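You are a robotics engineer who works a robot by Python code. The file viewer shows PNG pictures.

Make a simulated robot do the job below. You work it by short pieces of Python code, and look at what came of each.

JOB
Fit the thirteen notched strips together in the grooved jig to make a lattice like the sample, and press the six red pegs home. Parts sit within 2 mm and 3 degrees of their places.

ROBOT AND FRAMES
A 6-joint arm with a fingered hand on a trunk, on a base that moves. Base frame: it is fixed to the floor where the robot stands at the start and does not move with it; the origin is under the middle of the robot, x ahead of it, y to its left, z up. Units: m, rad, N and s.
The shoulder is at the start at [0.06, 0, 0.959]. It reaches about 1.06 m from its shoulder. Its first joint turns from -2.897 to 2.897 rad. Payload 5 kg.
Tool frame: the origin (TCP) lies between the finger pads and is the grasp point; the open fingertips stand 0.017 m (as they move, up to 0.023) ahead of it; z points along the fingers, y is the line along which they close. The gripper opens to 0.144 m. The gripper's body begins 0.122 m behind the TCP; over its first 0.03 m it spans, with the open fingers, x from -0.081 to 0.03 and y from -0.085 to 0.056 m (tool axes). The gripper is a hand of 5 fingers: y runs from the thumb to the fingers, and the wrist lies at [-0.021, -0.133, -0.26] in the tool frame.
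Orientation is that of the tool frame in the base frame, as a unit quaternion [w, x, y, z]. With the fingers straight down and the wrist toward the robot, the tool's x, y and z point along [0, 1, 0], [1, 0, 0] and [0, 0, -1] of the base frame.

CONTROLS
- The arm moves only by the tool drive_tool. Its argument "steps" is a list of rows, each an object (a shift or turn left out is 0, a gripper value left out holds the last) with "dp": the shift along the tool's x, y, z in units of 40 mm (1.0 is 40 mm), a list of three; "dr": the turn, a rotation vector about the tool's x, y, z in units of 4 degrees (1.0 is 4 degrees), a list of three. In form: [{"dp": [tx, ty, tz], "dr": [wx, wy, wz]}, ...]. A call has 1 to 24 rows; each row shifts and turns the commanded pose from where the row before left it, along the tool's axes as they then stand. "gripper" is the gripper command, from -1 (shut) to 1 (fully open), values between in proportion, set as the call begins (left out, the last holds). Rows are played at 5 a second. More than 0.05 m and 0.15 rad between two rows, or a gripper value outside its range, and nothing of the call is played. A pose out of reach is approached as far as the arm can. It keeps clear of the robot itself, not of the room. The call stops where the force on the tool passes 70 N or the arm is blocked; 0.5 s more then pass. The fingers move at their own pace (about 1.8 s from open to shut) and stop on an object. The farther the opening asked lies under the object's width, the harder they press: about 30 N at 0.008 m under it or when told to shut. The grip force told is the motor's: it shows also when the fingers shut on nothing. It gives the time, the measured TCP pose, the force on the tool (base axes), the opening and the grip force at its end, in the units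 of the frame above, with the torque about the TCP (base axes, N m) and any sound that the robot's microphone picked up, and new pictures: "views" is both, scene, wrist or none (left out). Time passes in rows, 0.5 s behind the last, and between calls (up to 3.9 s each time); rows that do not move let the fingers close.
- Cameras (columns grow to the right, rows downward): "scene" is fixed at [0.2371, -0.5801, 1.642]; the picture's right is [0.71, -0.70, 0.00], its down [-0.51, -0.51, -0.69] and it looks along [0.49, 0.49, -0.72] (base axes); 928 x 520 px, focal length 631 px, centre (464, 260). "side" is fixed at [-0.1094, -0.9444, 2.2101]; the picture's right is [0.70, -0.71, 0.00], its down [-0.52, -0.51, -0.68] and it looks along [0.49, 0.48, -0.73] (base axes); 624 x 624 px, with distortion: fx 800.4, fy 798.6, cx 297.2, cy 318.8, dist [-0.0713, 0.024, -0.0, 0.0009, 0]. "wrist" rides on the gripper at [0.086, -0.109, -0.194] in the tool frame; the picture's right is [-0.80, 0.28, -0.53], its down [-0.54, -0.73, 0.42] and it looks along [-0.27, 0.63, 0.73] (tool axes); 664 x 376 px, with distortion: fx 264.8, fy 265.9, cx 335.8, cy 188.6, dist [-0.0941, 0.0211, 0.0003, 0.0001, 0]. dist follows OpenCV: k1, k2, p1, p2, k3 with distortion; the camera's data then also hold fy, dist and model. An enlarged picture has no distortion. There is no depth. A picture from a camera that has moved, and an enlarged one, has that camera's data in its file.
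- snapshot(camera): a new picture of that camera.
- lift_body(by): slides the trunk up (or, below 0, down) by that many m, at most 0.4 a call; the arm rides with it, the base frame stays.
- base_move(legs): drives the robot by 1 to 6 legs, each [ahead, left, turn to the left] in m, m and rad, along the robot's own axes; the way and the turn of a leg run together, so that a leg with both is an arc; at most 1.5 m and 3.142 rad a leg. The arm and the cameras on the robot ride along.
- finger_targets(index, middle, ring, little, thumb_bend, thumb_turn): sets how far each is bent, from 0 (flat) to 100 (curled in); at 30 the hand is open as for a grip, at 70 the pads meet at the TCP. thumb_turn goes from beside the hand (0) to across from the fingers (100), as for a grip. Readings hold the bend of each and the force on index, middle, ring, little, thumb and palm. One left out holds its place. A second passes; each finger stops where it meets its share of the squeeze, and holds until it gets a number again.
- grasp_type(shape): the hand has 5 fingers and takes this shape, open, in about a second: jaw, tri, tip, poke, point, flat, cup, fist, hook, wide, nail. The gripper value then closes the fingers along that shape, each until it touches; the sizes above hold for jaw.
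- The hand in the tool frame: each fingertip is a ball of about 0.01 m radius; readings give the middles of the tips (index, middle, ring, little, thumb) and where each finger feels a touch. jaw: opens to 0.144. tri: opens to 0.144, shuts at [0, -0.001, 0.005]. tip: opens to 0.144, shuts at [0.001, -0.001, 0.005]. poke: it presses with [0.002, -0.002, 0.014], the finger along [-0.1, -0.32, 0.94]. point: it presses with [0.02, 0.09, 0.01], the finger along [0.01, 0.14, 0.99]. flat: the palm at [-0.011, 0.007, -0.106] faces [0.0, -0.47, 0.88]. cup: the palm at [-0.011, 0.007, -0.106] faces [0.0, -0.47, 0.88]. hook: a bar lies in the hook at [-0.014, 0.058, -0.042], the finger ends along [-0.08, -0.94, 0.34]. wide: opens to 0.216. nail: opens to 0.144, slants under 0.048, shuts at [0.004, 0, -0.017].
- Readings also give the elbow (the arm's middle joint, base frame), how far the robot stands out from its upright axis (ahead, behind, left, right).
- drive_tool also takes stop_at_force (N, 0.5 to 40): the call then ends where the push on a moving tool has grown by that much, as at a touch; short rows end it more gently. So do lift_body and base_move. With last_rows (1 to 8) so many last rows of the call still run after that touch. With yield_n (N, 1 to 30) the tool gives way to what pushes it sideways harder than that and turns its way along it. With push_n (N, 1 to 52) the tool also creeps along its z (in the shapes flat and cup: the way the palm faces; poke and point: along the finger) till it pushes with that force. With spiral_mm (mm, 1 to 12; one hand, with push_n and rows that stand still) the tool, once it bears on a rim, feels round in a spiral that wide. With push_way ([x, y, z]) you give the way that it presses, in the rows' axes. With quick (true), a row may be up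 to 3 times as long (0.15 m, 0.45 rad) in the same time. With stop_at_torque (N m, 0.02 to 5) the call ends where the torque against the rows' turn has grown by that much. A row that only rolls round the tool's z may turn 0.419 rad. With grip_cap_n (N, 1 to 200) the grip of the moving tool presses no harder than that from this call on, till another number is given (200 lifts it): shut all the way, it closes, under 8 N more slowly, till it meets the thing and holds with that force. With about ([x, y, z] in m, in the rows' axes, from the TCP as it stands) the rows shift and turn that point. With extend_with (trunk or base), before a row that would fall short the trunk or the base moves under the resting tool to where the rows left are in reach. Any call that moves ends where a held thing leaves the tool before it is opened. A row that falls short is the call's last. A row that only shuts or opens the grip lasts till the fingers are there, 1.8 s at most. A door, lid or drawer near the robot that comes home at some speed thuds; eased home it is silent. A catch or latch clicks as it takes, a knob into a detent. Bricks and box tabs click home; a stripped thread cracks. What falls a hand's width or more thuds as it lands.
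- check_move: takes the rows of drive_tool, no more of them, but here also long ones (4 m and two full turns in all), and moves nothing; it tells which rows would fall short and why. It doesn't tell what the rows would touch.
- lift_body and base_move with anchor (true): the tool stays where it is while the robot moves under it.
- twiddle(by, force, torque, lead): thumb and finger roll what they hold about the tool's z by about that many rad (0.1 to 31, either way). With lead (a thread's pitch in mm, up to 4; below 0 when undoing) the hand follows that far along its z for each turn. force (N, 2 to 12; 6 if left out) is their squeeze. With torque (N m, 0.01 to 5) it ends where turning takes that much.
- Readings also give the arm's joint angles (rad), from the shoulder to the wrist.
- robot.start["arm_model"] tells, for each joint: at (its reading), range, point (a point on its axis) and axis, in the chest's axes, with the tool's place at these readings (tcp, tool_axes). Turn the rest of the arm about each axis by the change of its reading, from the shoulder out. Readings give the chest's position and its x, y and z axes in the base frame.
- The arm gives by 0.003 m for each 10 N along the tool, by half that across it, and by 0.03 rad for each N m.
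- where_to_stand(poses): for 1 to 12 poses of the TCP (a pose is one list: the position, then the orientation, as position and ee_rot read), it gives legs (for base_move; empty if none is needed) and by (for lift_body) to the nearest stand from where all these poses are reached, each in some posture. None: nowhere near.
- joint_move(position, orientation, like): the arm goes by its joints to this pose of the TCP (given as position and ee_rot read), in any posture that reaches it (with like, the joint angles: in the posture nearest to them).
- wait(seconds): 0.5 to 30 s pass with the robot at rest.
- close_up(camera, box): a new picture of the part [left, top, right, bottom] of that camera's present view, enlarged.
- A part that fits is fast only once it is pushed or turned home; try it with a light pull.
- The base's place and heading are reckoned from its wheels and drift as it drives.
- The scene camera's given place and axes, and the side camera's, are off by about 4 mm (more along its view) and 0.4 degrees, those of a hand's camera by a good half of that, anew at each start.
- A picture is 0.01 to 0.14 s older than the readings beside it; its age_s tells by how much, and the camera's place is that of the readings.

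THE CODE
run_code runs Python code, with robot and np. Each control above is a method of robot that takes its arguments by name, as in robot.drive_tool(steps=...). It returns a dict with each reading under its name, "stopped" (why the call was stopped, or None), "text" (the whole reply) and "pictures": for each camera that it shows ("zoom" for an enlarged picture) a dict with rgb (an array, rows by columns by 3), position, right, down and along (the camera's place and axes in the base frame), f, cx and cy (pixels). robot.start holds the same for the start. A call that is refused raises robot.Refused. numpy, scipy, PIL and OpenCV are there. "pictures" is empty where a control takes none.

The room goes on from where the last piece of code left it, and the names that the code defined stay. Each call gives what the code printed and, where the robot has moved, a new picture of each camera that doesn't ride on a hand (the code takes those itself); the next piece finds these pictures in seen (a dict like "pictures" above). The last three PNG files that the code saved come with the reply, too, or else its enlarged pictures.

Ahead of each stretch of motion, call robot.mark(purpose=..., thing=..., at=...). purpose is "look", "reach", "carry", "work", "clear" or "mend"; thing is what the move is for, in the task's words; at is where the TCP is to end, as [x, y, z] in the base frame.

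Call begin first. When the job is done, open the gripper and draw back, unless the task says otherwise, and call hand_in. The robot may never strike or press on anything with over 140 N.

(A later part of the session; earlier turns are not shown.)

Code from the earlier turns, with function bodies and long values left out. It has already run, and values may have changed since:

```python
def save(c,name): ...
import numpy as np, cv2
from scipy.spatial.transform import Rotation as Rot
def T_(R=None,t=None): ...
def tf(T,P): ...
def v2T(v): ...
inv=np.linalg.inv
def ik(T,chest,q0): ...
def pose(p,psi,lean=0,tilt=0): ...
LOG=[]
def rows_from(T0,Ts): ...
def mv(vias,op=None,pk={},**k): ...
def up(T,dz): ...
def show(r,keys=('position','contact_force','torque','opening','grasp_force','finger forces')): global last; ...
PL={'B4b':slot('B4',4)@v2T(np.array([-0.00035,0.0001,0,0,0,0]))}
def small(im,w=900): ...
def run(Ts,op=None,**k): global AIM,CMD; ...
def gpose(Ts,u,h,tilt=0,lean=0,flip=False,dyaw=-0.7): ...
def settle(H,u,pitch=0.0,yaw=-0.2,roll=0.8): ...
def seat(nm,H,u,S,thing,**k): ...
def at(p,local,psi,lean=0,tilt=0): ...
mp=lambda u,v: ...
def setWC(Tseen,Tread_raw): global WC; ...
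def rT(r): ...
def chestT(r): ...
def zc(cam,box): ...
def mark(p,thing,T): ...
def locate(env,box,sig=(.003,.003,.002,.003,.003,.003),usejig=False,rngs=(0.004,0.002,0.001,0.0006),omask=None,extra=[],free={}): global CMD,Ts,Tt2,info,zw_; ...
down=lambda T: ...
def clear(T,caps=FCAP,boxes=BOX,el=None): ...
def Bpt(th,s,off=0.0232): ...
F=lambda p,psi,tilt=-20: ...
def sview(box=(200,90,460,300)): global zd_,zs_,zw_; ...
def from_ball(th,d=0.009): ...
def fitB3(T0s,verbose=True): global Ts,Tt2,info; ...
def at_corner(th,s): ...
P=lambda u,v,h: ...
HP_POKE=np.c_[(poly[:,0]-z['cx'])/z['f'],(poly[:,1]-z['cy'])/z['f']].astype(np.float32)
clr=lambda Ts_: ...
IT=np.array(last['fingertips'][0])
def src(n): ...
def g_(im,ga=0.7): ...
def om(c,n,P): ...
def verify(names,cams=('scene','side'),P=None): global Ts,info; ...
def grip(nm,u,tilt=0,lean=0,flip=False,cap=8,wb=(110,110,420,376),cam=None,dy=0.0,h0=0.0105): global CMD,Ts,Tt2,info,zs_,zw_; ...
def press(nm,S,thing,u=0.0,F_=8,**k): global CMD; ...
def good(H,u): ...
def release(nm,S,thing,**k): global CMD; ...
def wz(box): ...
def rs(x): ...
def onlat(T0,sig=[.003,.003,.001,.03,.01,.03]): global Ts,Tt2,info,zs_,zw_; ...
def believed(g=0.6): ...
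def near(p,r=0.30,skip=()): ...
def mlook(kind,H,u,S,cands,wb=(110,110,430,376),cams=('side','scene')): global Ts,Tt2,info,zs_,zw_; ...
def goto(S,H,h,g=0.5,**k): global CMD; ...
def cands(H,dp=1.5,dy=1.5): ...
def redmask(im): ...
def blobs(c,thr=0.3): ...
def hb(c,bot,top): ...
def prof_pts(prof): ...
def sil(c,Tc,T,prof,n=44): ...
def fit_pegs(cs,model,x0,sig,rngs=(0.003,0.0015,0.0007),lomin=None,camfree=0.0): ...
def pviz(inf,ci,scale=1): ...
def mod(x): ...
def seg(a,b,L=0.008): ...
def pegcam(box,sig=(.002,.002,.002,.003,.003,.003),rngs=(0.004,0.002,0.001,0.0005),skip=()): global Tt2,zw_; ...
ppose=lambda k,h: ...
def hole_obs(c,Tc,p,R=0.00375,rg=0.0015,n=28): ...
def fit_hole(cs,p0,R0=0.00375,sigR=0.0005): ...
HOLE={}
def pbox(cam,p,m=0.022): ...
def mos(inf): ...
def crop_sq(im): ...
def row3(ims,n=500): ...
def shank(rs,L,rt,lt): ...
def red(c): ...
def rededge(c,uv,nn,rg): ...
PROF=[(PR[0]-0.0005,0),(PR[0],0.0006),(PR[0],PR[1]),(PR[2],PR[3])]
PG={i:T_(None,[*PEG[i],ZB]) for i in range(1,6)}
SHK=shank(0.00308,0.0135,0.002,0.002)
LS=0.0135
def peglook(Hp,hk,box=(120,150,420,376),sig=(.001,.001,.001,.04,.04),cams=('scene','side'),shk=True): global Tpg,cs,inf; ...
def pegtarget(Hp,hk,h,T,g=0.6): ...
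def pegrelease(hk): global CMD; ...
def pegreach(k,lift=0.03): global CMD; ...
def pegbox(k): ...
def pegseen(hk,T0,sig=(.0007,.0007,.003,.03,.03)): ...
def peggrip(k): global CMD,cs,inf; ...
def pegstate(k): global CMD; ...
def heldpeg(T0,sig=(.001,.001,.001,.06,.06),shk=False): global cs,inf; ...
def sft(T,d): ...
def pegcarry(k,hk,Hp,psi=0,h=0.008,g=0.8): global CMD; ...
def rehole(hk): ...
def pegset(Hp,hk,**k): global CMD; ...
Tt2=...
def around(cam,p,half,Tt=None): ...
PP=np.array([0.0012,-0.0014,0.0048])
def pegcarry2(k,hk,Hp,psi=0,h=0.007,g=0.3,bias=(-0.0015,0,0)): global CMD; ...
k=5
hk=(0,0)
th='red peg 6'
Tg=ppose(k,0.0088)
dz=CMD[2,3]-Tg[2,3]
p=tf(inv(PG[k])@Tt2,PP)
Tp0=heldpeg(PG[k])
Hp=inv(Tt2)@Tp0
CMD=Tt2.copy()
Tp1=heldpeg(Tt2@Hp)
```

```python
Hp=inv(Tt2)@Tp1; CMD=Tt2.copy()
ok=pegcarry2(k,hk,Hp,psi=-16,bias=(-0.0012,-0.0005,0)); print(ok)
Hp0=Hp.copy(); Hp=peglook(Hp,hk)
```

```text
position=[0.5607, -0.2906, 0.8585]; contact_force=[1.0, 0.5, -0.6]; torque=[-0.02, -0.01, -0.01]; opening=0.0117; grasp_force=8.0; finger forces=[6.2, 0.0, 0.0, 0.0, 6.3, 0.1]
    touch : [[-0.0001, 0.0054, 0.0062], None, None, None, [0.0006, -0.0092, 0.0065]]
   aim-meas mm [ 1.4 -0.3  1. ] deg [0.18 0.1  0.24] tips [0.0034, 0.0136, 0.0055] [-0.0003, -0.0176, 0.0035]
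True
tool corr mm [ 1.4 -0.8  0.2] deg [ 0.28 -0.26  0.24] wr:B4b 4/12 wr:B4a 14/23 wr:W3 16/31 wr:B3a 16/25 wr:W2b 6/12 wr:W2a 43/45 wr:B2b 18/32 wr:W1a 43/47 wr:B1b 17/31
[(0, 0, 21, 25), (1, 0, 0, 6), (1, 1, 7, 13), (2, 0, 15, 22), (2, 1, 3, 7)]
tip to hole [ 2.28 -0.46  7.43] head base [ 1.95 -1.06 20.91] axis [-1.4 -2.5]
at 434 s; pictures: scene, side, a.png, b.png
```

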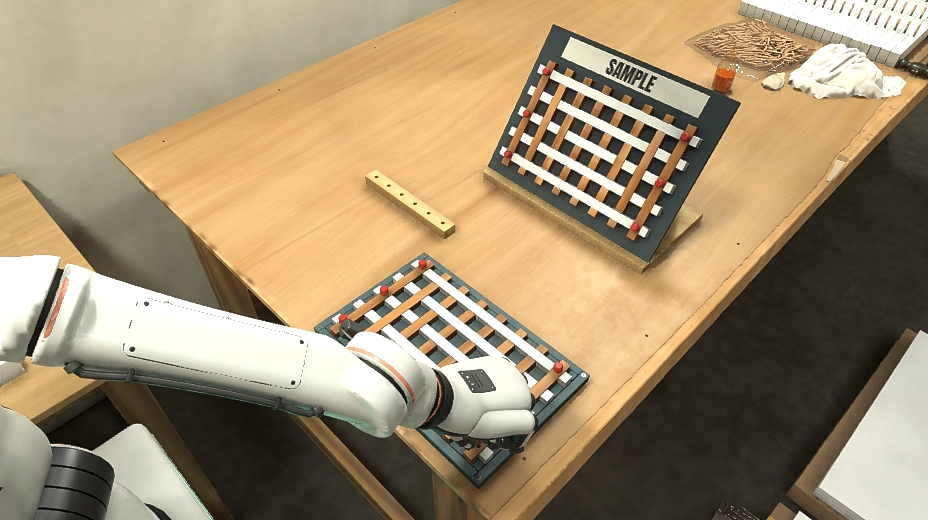

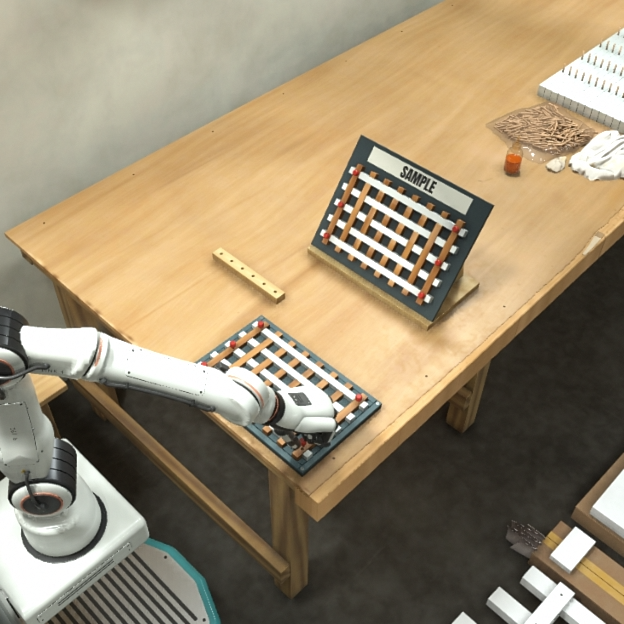

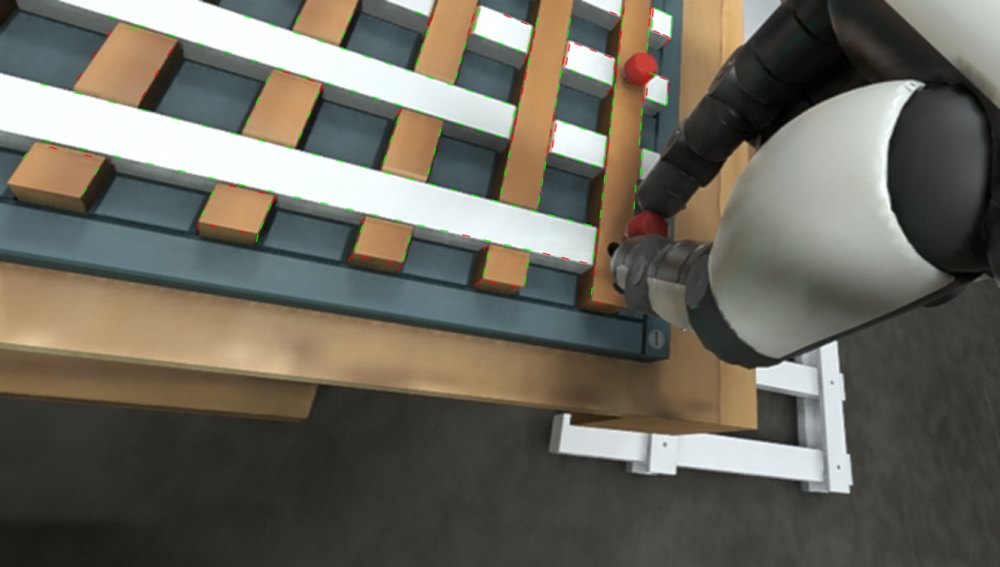

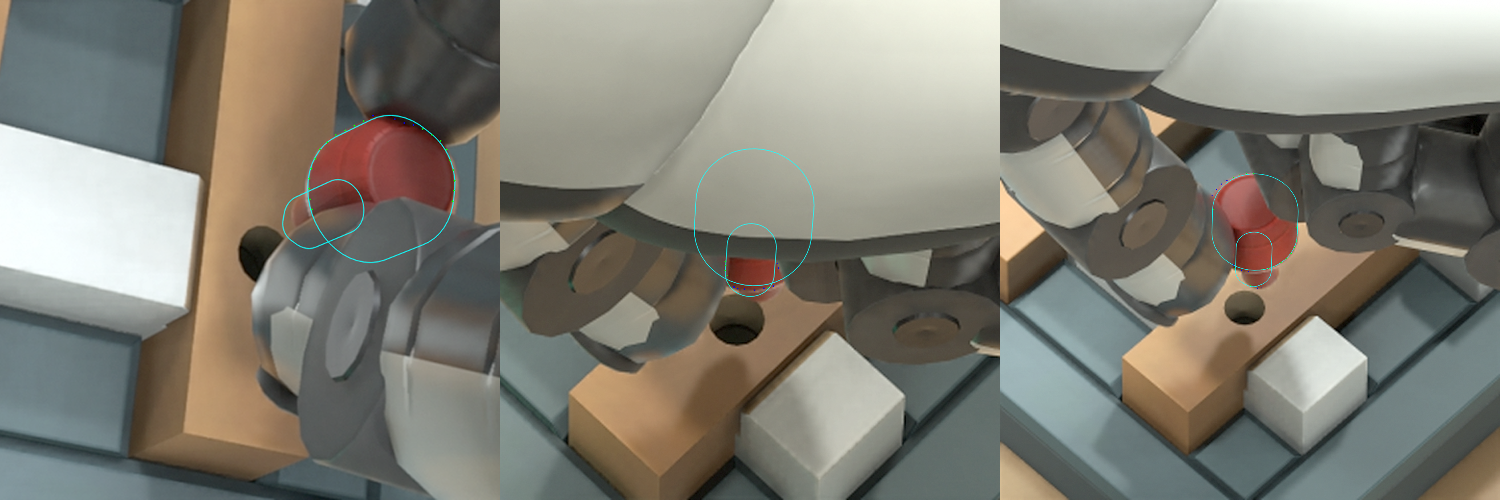

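```python
T00=Tt2@Hp0; print(np.round((T00[:3,3]-HOLE[hk])*1e3,2),np.round(np.degrees(T00[:2,2]),1))
csx=[wz((285,232,335,282)),zc('side',pbox('side',T00[:3,3]-[0,0,0.004],0.016)),zc('scene',pbox('scene',T00[:3,3]-[0,0,0.004],0.016))]
best=[]
for ax in (-0.06,0,0.06):
  for ay in (-0.06,0,0.06):
    T0=T00@v2T(np.r_[0,0,0,ax,ay,0])
    x,inf=fit_pegs(csx[:2],lambda x:[(T0@v2T(np.r_[x,0]),p_) for p_ in (PROF,SHK)],np.zeros(5),(.001,.001,.001,.08,.08),rngs=(0.002,0.001,0.0006))
    T=T0@v2T(np.r_[x,0]); n=sum(int((np.abs(e)<0.00025).sum()) for e in inf['e'])
    print(ax,ay,n,np.round((tf(T,[0,0,-LS])-HOLE[hk])*1e3,2),np.round((T[:3,3]-HOLE[hk])*1e3,2),np.round(np.degrees(T[:2,2]),1)); best.append((n,T,inf))
n,T,inf=max(best,key=lambda b:b[0]); inf['cs']=csx
save(row3([pviz(inf,i,2) for i in range(3)],600),'b.png'); save(row3([c_['rgb'] for c_ in csx],600),'c.png')
```

```text
[ 1.3  -0.77 21.29] [1.7 0.8]
-0.06 -0.06 48 [ 2.85 -1.82  7.7 ] [ 2.12 -1.33 21.17] [-3.1  2.1]
-0.06 0 48 [ 2.85 -1.78  7.66] [ 2.15 -1.34 21.13] [-3.   1.9]
-0.06 0.06 39 [ 0.93 -1.05  7.48] [ 1.58 -1.18 20.97] [ 2.8 -0.6]
0 -0.06 49 [ 2.85 -1.81  7.69] [ 2.12 -1.32 21.16] [-3.1  2.1]
0 0 39 [ 0.75 -0.93  7.45] [ 1.54 -1.18 20.92] [ 3.4 -1.1]
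0 0.06 38 [ 0.89 -0.92  7.48] [ 1.6  -1.15 20.96] [ 3. -1.]
0.06 -0.06 48 [ 2.84 -1.78  7.66] [ 2.14 -1.34 21.13] [-3.   1.9]
0.06 0 42 [ 1.77 -0.21  7.49] [ 1.82 -0.98 20.97] [ 0.2 -3.3]
0.06 0.06 36 [ 0.98 -0.76  7.46] [ 1.65 -1.12 20.94] [ 2.8 -1.5]
at 434 s; pictures: b.png, c.png
```

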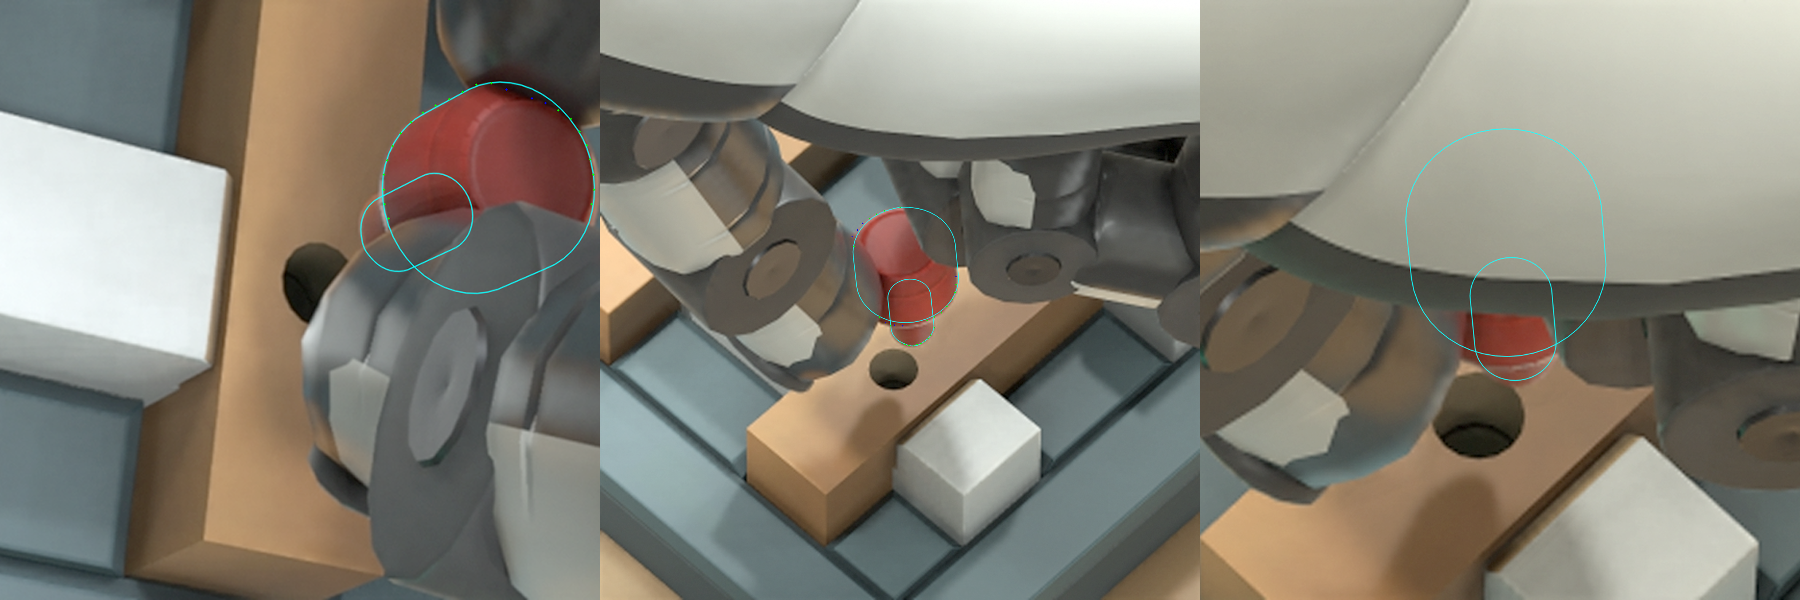

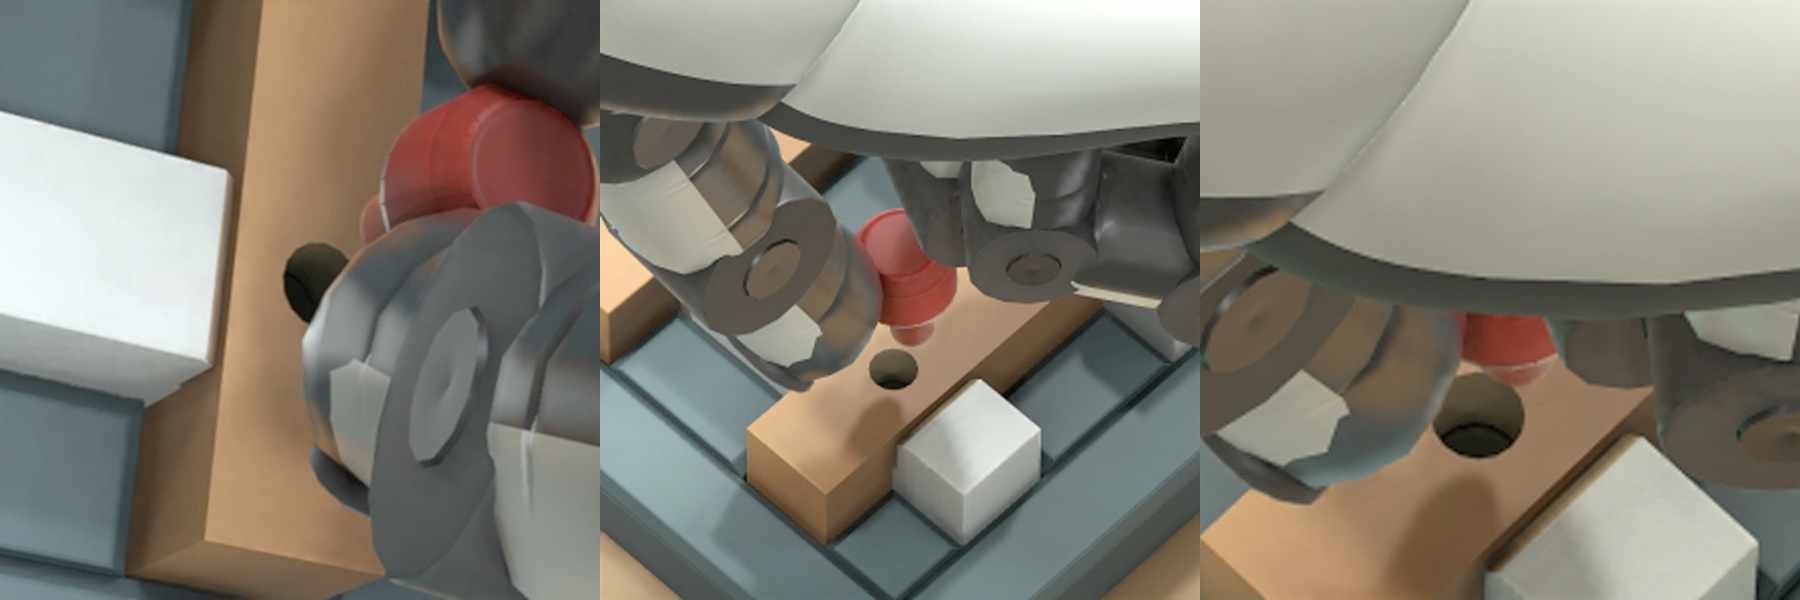

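```python
Tpg=T.copy(); Hp=inv(Tt2)@Tpg; cs=csx
Hp,ok=pegset(Hp,hk,cams=('side',)); print(ok)
print(np.round(tf(inv(Tpg)@Tt2,np.array(last['fingertips'])[[0,4]])*1e3,1))
```

```text
hole moved [ 0.23 -0.46  0.  ] (50, 56)
   seen-aim mm [ 0.3  2.3 -0.7] deg [ 0.22 -0.35 -0.07]
position=[0.56, -0.291, 0.8527]; contact_force=[-0.8, -0.3, 0.0]; torque=[-0.02, -0.02, 0.02]; opening=0.0126; grasp_force=8.4; finger forces=[6.6, 0.0, 0.0, 0.0, 6.4, 0.0]
    touch : [[-0.0004, 0.0052, 0.0059], None, None, None, [0.0012, -0.0088, 0.0064]]
   aim-meas mm [2.6 0.3 0.1] deg [0.3  0.12 0.12] tips [0.0025, 0.0142, 0.0048] [0.0007, -0.0178, 0.0035]
tool corr mm [ 1.2  0.6 -0.2] deg [ 0.4  -0.29  0.21] wr:B4b 8/13 wr:B4a 12/21 wr:W3 12/29 wr:B3a 16/23 wr:W2b 2/7 wr:W2a 40/42 wr:B2b 16/30 wr:W1a 43/49 wr:B1b 14/27
[(0, 0, 23, 25), (1, 0, 14, 23), (1, 1, 12, 13)]
tip to hole [ 0.   -0.4   1.75] head base [-0.05 -0.02 15.25] axis [-0.2  1.6]
   seen-aim mm [-0.4  0.6  0.1] deg [ 0.14 -0.41 -0.03]
STOP: stopped in row 5: the force on the tool changed by as much as was asked; the commanded pos; position=[0.561, -0.2907, 0.8464]; contact_force=[-1.4, -0.2, -0.7]; torque=[0.01, 0.0, -0.01]; opening=0.0134; grasp_force=8.1; finger forces=[6.3, 0.0, 0.1, 0.0, 6.6, 0.1]
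    touch : [[0.0011, 0.0063, 0.0056], None, None, None, [0.0008, -0.0089, 0.0059]]
   aim-meas mm [ 2.  -0.1  4. ] deg [ 0.26 -0.2   0.16] tips [0.0025, 0.0142, 0.0048] [0.0007, -0.0178, 0.0035]
tool corr mm [1.1 0.6 0.4] deg [-0.14  0.11  0.17] wr:B4b 8/12 wr:B4a 15/21 wr:W3 15/25 wr:B3a 19/25 wr:W2b 1/4 wr:W2a 34/39 wr:B2b 22/33 wr:W1a 49/50 wr:B1b 12/23
[(0, 0, 21, 26), (1, 0, 18, 23)]
tip to hole [ 0.45 -0.42 -4.01] head base [ 0.57 -0.3   9.49] axis [0.5 0.5]
position=[0.5604, -0.2908, 0.8407]; contact_force=[-0.3, 0.2, 4.8]; torque=[0.0, 0.02, 0.02]; opening=0.0134; grasp_force=7.9; finger forces=[7.3, 0.0, 0.0, 0.0, 8.0, 0.0]
    mean force : [0.33, 1.05, 4.72]
    touch : [[0.0002, 0.0063, 0.005], None, None, None, [0.0017, -0.0082, 0.005]]
   aim-meas mm [ 1.4  1.2 -0.6] deg [ 0.46 -0.17  0.06] tips [0.0025, 0.0142, 0.0048] [0.0007, -0.0178, 0.0035]
tool corr mm [1.4 0.3 0.7] deg [ 0.09 -0.01  0.12] wr:B4b 8/12 wr:B4a 14/20 wr:W3 16/26 wr:B3a 16/23 wr:W2b 1/4 wr:W2a 37/39 wr:B2b 21/31 wr:W1a 50/51 wr:B1b 10/22
[(0, 0, 21, 27), (1, 0, 16, 22)]
tip to hole [ 0.5  -0.46 -8.03] head base [ 0.78 -0.46  5.47] axis [1.2 0. ]
True
[[ 15.    1.    9.6]
 [-17.   -0.9  10. ]]
at 438 s; pictures: scene, side, a.png, b.png
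```

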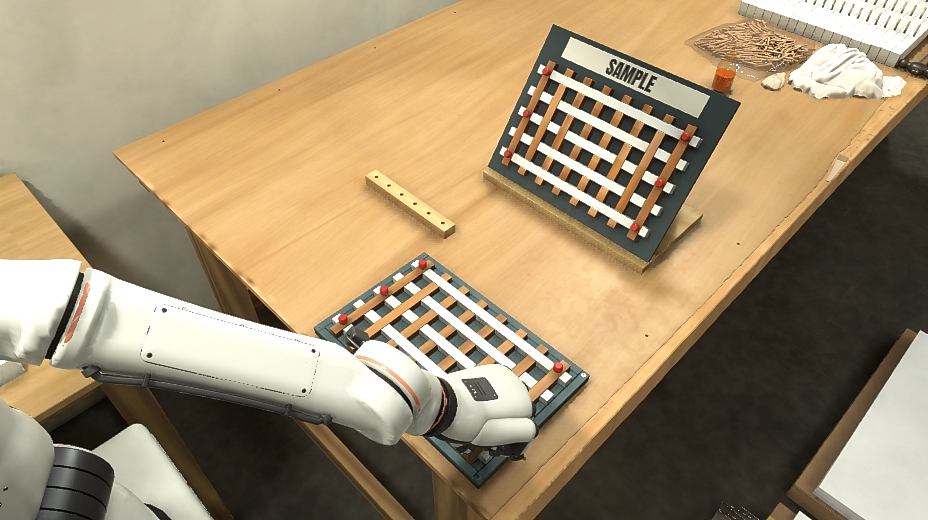

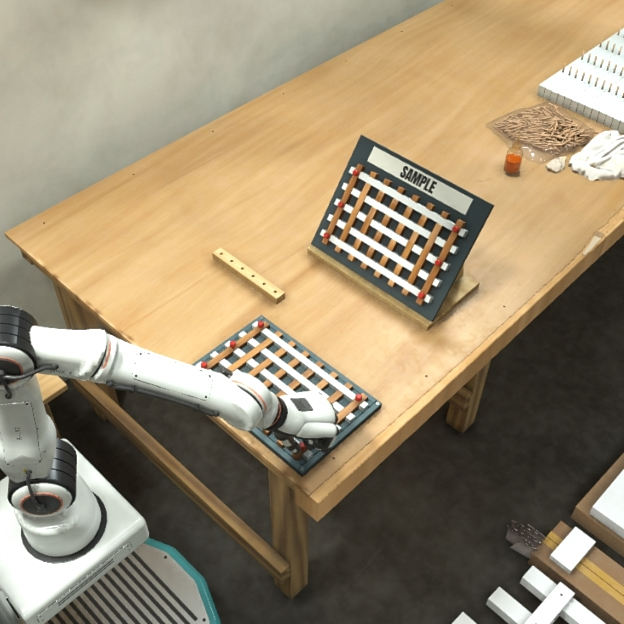

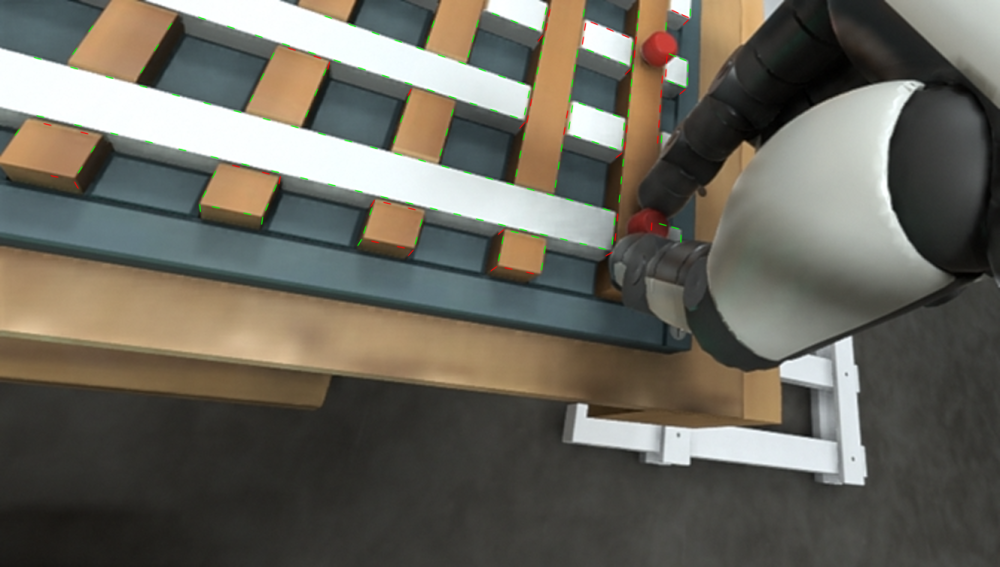

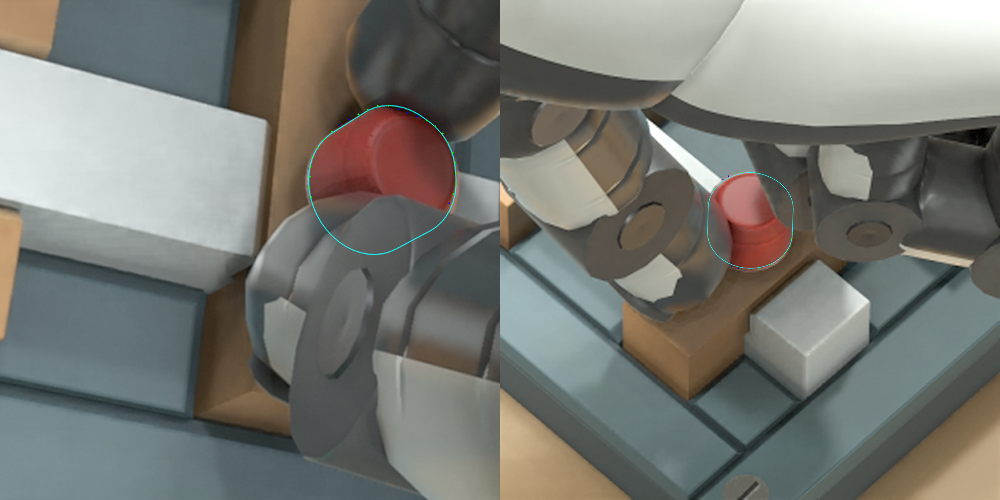

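```python
print(IT); 
for i,l in enumerate(LOG):
    ft=l['fingertips']
    if ft[4][2]<-0.02 :
        print(i,l['position'],np.round(l['ee_rot'],3),l['contact_force'],l['finger forces'][0],ft[0],ft[4],l.get('touch',[None])[0], l['opening'], l['grasp_force'])
print([k_ for k_ in last.keys()])
print(last['text'][:3000] if 'text' in last else '')
```

```text
[0.0028 0.0003 0.0043]
39 [0.8973, -0.4264, 0.8972] [ 0.004  0.707  0.707 -0.005] [0.2, -0.1, 0.2] 0.1 [0.0149, 0.1318, -0.0303] [0.0632, 0.0767, -0.0649] None 0.1359 0.0
40 [0.8969, -0.4264, 0.8969] [ 0.003  0.708  0.706 -0.006] [-0.6, 0.1, -0.5] 0.1 [0.0123, 0.1265, -0.0241] [0.0589, 0.079, -0.065] None 0.0619 0.1
41 [0.8969, -0.4264, 0.8969] [ 0.003  0.708  0.706 -0.006] [0.2, 0.4, 0.3] 0.0 [0.0125, 0.1183, -0.0157] [0.0589, 0.079, -0.065] None 0.0627 0.0
42 [0.9557, -0.4622, 0.7971] [0.026 0.239 0.965 0.103] [0.3, 0.5, 0.3] 0.1 [0.0109, 0.0979, -0.0042] [0.0589, 0.079, -0.065] None 0.0636 0.1
43 [0.9645, -0.4449, 0.79] [0.038 0.238 0.958 0.156] [0.3, 0.1, 2.5] 1.9 [0.0105, 0.0916, -0.0007] [0.0589, 0.079, -0.065] [0.0109, 0.0888, 0.0073] 0.0648 0.6
44 [0.6553, -0.4416, 0.7749] [0.04  0.239 0.957 0.156] [1.2, -0.5, 2.7] 3.0 [0.0082, 0.1026, -0.0064] [0.0568, 0.0786, -0.065] [0.0107, 0.0999, -0.0032] 0.0655 1.7
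45 [0.6552, -0.4417, 0.7747] [0.038 0.239 0.958 0.156] [0.3, -1.1, 0.8] 3.0 [0.0082, 0.1026, -0.0064] [0.0568, 0.0786, -0.065] [0.0101, 0.0997, -0.0026] 0.0653 1.3
46 [0.8882, -0.374, 0.803] [0.071 0.455 0.877 0.138] [0.2, -0.1, 0.5] 0.1 [0.0092, 0.102, -0.0047] [0.0568, 0.0786, -0.065] None 0.0648 0.0
47 [0.878, -0.3793, 0.7762] [0.072 0.455 0.876 0.14 ] [0.9, 0.2, 2.1] 2.2 [0.0092, 0.1044, -0.0062] [0.0568, 0.0786, -0.065] [0.0112, 0.0971, -0.0041] 0.0648 1.1
48 [0.738, -0.3813, 0.7758] [0.072 0.455 0.877 0.139] [-0.3, 1.0, -0.4] 0.4 [0.0086, 0.1051, -0.0073] [0.0582, 0.0793, -0.0645] None 0.0643 0.7
49 [1.2026, -0.3106, 0.7899] [0.093 0.507 0.844 0.15 ] [0.0, -0.5, -0.1] 0.0 [0.0088, 0.1058, -0.0077] [0.0582, 0.0793, -0.0645] None 0.064 0.1
50 [1.1541, -0.3527, 0.7674] [0.09  0.508 0.843 0.152] [-0.4, -0.2, 0.3] 0.2 [0.0098, 0.1069, -0.0103] [0.0582, 0.0793, -0.0645] None 0.0629 0.2
51 [1.1241, -0.3457, 0.7752] [0.045 0.511 0.855 0.074] [-0.2, 0.4, -0.2] 0.2 [0.0114, 0.1084, -0.0152] [0.0582, 0.0793, -0.0645] None 0.0598 0.6
52 [1.1383, -0.3331, 0.8127] [0.042 0.467 0.88  0.079] [0.5, 0.5, 0.8] 0.0 [0.0114, 0.1084, -0.0152] [0.0582, 0.0793, -0.0645] None 0.0591 0.0
53 [1.1402, -0.3457, 0.7691] [0.057 0.402 0.904 0.132] [-1.2, -0.1, 2.3] 1.5 [0.0118, 0.1108, -0.0172] [0.0582, 0.0793, -0.0645] [0.0133, 0.1192, -0.0101] 0.0583 0.6
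54 [0.995, -0.3682, 0.7671] [0.053 0.364 0.921 0.131] [0.4, 0.1, -1.1] 0.1 [0.011, 0.1121, -0.0248] [0.0582, 0.0793, -0.0645] None 0.0543 0.2
55 [1.0655, -0.4004, 0.8741] [0.07  0.454 0.877 0.14 ] [0.1, -0.4, 0.2] 0.1 [0.011, 0.1121, -0.0248] [0.0582, 0.0793, -0.0645] None 0.0543 0.0
56 [1.0653, -0.4009, 0.8745] [0.072 0.454 0.877 0.139] [-0.3, 0.0, 0.7] 0.0 [0.0027, 0.0053, 0.0062] [0.0148, -0.0004, -0.055] None 0.0 0.2
57 [1.1933, -0.2804, 0.8379] [0.107 0.438 0.866 0.216] [1.1, 0.7, 1.1] 0.0 [0.0028, 0.0003, 0.0043] [0.0082, -0.0044, -0.0579] None 0.0 0.1
58 [1.1955, -0.2775, 0.8169] [0.108 0.439 0.865 0.22 ] [-0.2, 0.4, 1.6] 4.8 [0.0036, 0.0014, 0.0042] [0.0082, -0.0044, -0.0579] [-0.0003, 0.0004, 0.0092] 0.0 0.1
59 [0.9967, -0.2858, 0.8172] [0.084 0.471 0.854 0.203] [0.2, -0.6, 0.1] 0.0 [0.0039, -0.0007, 0.0033] [0.0073, -0.0049, -0.0581] None 0.0 0.1
60 [1.0482, -0.2904, 0.8266] [0.066 0.458 0.859 0.217] [0.2, 0.4, 0.5] 0.1 [0.0039, -0.0007, 0.0033] [0.0073, -0.0049, -0.0581] None 0.0 0.1
61 [1.0502, -0.2922, 0.8238] [0.066 0.458 0.859 0.218] [-0.3, -0.3, 0.9] 0.9 [0.0032, 0.001, 0.0052] [0.008, -0.0039, -0.0585] [-0.0041, 0.0057, 0.0149] 0.0 0.0
62 [1.0434, -0.2922, 0.8194] [0.065 0.459 0.859 0.217] [0.2, -0.2, -0.1] 0.6 [0.0031, -0.0004, 0.0037] [0.008, -0.0039, -0.0585] [0.0032, -0.0041, 0.0094] 0.0 0.0
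63 [0.8549, -0.2129, 0.8194] [0.068 0.402 0.9   0.151] [0.1, -0.6, 0.1] 0.2 [0.0034, 0.001, 0.0049] [0.008, -0.0039, -0.0585] None 0.0 0.1
64 [0.9123, -0.2393, 0.8735] [ 0.001  0.154  0.988 -0.002] [0.0, 0.0, -0.6] 0.0 [0.0042, -0.0014, 0.004] [0.0084, -0.0056, -0.0579] None 0.0 0.1
['stopped', 'text', 'clock', 'position', 'ee_rot', 'contact_force', 'mean force', 'torque', 'opening', 'grasp_force', 'shape', 'bend', 'finger forces', 'fingertips', 'touch', 'joint angles', 'elbow', "joints allow a turn about the tool's z of", 'trunk travel left (down, up)', 'robot x, y, heading', 'stands out', 'chest position', 'chest axes', 'pictures']
clock: 437.9
position: [0.5604, -0.2908, 0.8407]
ee_rot: [0.0, 0.797, 0.603, 0.008]
contact_force: [-0.3, 0.2, 4.8]
mean force: [0.33, 1.05, 4.72]
torque: [0.0, 0.02, 0.02]
opening: 0.0134
grasp_force: 7.9
shape: tip
bend: [68.0, 100.0, 100.0, 100.0, 66.0, 100.0]
finger forces: [7.3, 0.0, 0.0, 0.0, 8.0, 0.0]
fingertips: [[0.0025, 0.0142, 0.0048], [-0.0115, -0.0027, -0.0836], [-0.0349, -0.0056, -0.0932], [-0.0522, -0.0081, -0.0997], [0.0007, -0.0178, 0.0035]]
touch: [[0.0002, 0.0063, 0.005], -, -, -, [0.0017, -0.0082, 0.005]]
joint angles: [0.623, -0.044, 0.0, 2.253, 0.515, 0.436, -0.97]
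elbow: [0.1334, -0.0762, 1.3151]
joints allow a turn about the tool's z of: [0.0, -1.745]
trunk travel left (down, up): [-0.368, 0.222]
robot x, y, heading: [0.0564, -0.0589, 0.006]
stands out: [0.562, 0.319, 0.319, 0.328]
chest position: [0.0574, -0.0597, 0.9588]
chest axes: [[1.0, 0.0029, -0.0002], [-0.0029, 1.0, 0.0], [0.0002, 0.0, 1.0]]
at 438 s; pictures: none, as the robot has not moved
```

```python
IT=np.array([0.0033,0.0002,0.0042]); FD=np.array([-0.1,-0.32,0.94]); FD/=np.linalg.norm(FD)
def pokepose(hk,h,psi,g=1.0):
    """ball bottom h over the strip's top; finger upright by the share g"""
    R0=pose([0,0,0],psi)[:3,:3]; f=R0@FD; w=np.cross(f,[0,0,-1.]); w*=np.arcsin(np.linalg.norm(w))/np.linalg.norm(w); R=Rot.from_rotvec(w*g).as_matrix()@R0
    return T_(R,HOLE[hk]+[0,0,h+0.010]-R@IT)
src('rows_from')
for psis in ([-25,-22,-20,0,0,0],[-16,-14,-12,0,0,0]):
    seq=[up(Tt2,0.02)]
    for hk_,ps in zip([(0,0),(0,2),(0,4),(7,4),(7,2),(7,0)],psis):
        seq+=[pokepose(hk_,0.035,ps),pokepose(hk_,0.006,ps),pokepose(hk_,0.03,ps)]
    print(robot.check_move(steps=rows_from(Tt2,seq))['text'][:900])
print(np.round(pokepose((0,0),0.0105,-20),3))
print(robot.start['arm_model'])
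```

```text
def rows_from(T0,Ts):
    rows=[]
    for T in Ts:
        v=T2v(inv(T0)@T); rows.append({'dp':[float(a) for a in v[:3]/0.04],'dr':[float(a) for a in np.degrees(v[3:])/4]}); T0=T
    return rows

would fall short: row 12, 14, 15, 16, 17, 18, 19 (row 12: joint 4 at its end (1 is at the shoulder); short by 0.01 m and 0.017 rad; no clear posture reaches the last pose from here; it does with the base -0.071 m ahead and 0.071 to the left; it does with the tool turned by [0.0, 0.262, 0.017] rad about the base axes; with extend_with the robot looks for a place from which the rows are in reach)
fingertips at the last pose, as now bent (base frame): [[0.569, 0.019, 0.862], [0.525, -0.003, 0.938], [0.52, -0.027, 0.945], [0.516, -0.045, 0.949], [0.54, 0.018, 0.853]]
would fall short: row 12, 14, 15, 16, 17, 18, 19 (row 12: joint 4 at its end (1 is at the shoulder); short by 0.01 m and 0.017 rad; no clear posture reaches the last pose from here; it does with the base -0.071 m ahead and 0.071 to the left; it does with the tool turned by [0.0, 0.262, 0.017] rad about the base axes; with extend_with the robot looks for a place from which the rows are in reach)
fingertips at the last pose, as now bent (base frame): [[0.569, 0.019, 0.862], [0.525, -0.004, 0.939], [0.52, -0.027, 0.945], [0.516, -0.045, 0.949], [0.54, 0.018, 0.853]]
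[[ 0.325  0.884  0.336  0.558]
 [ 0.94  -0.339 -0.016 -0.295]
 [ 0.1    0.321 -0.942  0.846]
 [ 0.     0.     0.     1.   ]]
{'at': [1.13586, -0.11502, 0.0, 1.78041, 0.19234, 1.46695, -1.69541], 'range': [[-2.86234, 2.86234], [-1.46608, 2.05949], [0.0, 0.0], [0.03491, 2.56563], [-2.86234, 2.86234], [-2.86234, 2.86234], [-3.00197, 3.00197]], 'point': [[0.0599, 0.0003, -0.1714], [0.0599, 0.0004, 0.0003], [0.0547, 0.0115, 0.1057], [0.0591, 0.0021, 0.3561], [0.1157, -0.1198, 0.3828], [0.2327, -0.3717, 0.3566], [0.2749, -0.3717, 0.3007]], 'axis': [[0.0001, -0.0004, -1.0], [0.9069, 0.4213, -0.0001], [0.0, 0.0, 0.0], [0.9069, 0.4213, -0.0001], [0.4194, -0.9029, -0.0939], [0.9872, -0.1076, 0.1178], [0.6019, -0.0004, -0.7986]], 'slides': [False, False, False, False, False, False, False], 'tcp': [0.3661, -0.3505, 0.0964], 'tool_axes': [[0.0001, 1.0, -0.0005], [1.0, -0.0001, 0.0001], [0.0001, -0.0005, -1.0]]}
at 438 s; pictures: scene, side
```

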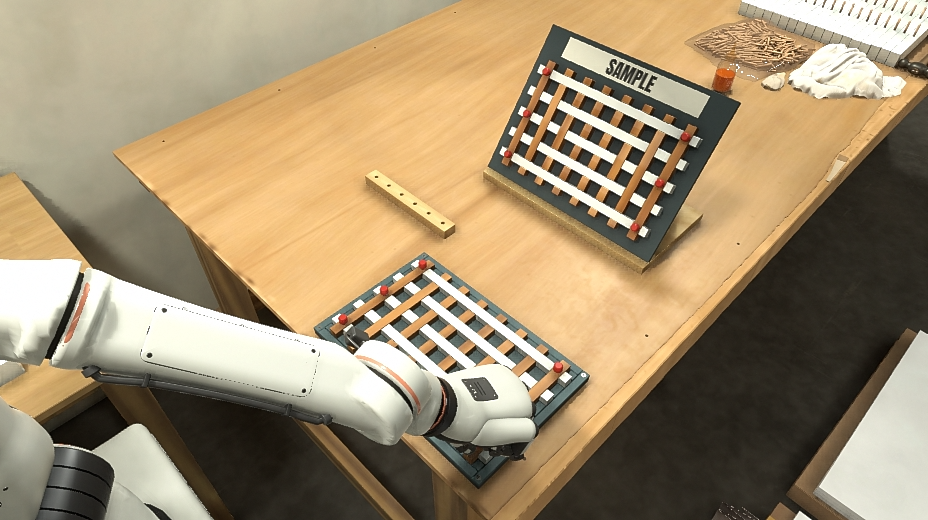

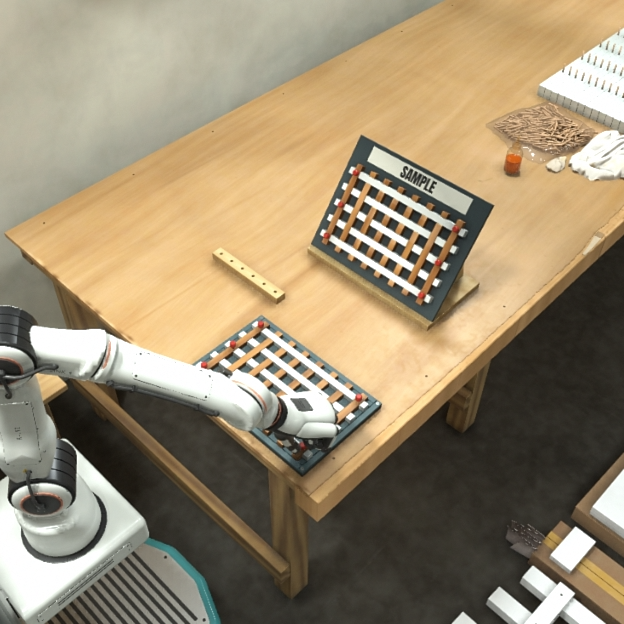

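```python
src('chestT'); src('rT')
CH=chestT(last); q0=np.array(last['joint angles'])
q,e=ik(Tt2,CH,q0); print(np.round(q,2),e)
ORD=[(0,0),(0,2),(0,4),(7,4),(7,2),(7,0)]
for g in (1.0,0.6):
  for ps in (-45,-30,-15,0,15,30,45):
    out=[]
    for hk_ in ORD:
        q,e=ik(pokepose(hk_,0.0105,ps,g),CH,q0); out.append('%5.2f %5.2f %5.2f %5.2f%s'%(q[3],q[4],q[5],q[6],'!' if e>0.002 else ' '))
    print(g,'%4d'%ps,' | '.join(out))
```

```text
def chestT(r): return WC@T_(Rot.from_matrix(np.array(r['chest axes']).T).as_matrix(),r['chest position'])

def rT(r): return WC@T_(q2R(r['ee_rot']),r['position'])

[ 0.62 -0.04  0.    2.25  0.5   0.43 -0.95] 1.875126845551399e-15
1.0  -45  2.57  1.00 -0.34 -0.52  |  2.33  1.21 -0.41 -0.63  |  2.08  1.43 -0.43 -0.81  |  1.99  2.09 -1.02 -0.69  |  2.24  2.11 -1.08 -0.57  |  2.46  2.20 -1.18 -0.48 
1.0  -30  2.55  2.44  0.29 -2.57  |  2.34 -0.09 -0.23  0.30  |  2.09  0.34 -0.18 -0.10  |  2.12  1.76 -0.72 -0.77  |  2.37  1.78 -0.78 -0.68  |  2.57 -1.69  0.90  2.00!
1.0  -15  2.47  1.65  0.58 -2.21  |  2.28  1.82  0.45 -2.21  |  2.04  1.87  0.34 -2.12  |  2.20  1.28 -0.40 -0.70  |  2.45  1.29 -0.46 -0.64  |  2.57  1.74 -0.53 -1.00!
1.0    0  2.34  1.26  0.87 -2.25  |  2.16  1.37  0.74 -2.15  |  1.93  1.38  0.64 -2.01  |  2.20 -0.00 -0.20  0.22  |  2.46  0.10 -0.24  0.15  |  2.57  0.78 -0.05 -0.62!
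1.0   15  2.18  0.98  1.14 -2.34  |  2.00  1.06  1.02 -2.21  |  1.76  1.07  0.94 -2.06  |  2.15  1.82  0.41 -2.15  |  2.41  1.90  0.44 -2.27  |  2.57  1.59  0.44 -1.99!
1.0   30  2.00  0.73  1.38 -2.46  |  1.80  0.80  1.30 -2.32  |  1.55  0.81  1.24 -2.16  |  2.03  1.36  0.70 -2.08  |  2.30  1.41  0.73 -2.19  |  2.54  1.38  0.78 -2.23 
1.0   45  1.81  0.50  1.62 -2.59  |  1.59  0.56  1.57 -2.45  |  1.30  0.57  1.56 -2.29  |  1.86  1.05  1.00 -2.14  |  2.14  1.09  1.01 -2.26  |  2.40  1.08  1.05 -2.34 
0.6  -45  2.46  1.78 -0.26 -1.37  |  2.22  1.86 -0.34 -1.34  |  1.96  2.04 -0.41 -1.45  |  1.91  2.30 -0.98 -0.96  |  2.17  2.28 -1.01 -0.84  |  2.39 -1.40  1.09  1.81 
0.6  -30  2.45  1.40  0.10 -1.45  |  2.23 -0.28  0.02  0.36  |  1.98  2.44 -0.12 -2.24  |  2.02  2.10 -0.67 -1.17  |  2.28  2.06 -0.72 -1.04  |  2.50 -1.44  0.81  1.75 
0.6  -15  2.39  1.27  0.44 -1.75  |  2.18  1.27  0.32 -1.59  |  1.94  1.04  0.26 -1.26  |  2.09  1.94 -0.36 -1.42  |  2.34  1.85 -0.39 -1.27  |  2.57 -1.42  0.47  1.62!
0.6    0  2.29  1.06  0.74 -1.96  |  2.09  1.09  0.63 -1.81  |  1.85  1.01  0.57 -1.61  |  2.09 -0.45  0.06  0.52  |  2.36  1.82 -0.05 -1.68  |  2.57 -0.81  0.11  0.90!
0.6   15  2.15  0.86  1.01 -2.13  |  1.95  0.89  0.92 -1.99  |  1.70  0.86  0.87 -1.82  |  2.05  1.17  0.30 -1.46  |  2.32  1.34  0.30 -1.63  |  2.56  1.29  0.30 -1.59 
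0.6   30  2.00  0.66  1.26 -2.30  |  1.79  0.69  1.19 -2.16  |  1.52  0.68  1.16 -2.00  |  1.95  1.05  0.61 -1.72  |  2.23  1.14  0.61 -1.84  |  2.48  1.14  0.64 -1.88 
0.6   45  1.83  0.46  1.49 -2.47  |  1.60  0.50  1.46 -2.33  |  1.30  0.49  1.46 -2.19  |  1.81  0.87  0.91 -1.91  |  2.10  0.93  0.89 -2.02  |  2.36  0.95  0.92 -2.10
at 438 s; pictures: none, as the robot has not moved
```

```python
PSI={(0,0):-10,(0,2):-5,(0,4):0,(7,4):25,(7,2):30,(7,0):42}
seq=[up(Tt2,0.02)]
for hk_ in ORD: seq+=[pokepose(hk_,0.035,PSI[hk_]),pokepose(hk_,0.002,PSI[hk_]),pokepose(hk_,0.03,PSI[hk_])]
tx=robot.check_move(steps=rows_from(Tt2,seq))['text']; print(tx[:400])
if 'would fall short' not in tx:
    pegrelease(hk)
    T1=pokepose(hk,0.034,PSI[hk]); mark('reach','red peg 6: press it home',pokepose(hk,0.016,PSI[hk]))
    r=mv([up(CMD,0.024),T1],pk=dict(blend=0.01,step=0.016,rstep=0.09))
    r=show(robot.grasp_type(shape='poke')); HPOLY=HP_POKE; print(r['fingertips'],r['bend']); CMD=rT(r)
    locate(PL,(120,150,420,376),sig=(.002,.002,.002,.003,.003,.003),usejig=False)
    print('ball',np.round((tf(Tt2,IT)-HOLE[hk])*1e3,1),np.round((tf(Tt2,r['fingertips'][0])-HOLE[hk])*1e3,1))
    save(wz((260,200,380,300)),'b.png')
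```

```text
every row is in reach
fingertips at the last pose, as now bent (base frame): [[0.567, 0.028, 0.862], [0.549, -0.018, 0.939], [0.561, -0.039, 0.945], [0.57, -0.055, 0.949], [0.545, 0.008, 0.853]]
position=[0.5591, -0.2889, 0.841]; contact_force=[-0.2, 0.2, 0.2]; torque=[0.03, -0.02, -0.02]; opening=0.0218; grasp_force=0.1; finger forces=[0.1, 0.0, 0.0, 0.0, 0.0, 0.1]
    mean force : [0.02, -0.13, 0.72]
   aim-meas mm [-0.2  2.9 -2.7] deg [-0.16  0.06  0.09] tips [0.0013, 0.0204, 0.0057] [0.0014, -0.0219, 0.004]
position=[0.56, -0.2934, 0.8699]; contact_force=[0.0, 1.1, 0.2]; torque=[-0.04, -0.01, -0.03]; opening=0.0249; grasp_force=0.0; finger forces=[0.1, 0.0, 0.0, 0.0, 0.0, 0.1]
   aim-meas mm [ 2.1 -1.9 -0.3] deg [0.22 0.1  0.19] tips [0.0004, 0.0234, 0.0055] [0.001, -0.023, 0.0036]
position=[0.5597, -0.2934, 0.8703]; contact_force=[0.3, 0.4, 0.4]; torque=[0.03, -0.01, 0.01]; opening=0.0; grasp_force=0.0; finger forces=[0.0, 0.0, 0.0, 0.0, 0.0, 0.0]
[[0.0013, 0.0101, 0.007], [-0.0133, -0.005, -0.0588], [-0.035, -0.0101, -0.0739], [-0.0549, -0.0123, -0.0786], [0.0141, 0.0023, -0.0559]] [67.0, 90.0, 93.0, 92.0, 100.0, 96.0]
tool corr mm [1.5 0.9 0.1] deg [ 0.08 -0.24  0.23] wr:B4b 16/23 wr:B4a 24/31 wr:W3 29/54 wr:B3a 31/42 wr:B3b 2/4 wr:W2b 19/36 wr:W2a 51/53 wr:B2b 30/54 wr:W1b 11/24 wr:W1a 48/54 wr:B1b 19/49
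ball [ 2.4 -0.8 44.2] [12.2 -4.5 44.5]
at 443 s; pictures: scene, side, a.png, b.png
```

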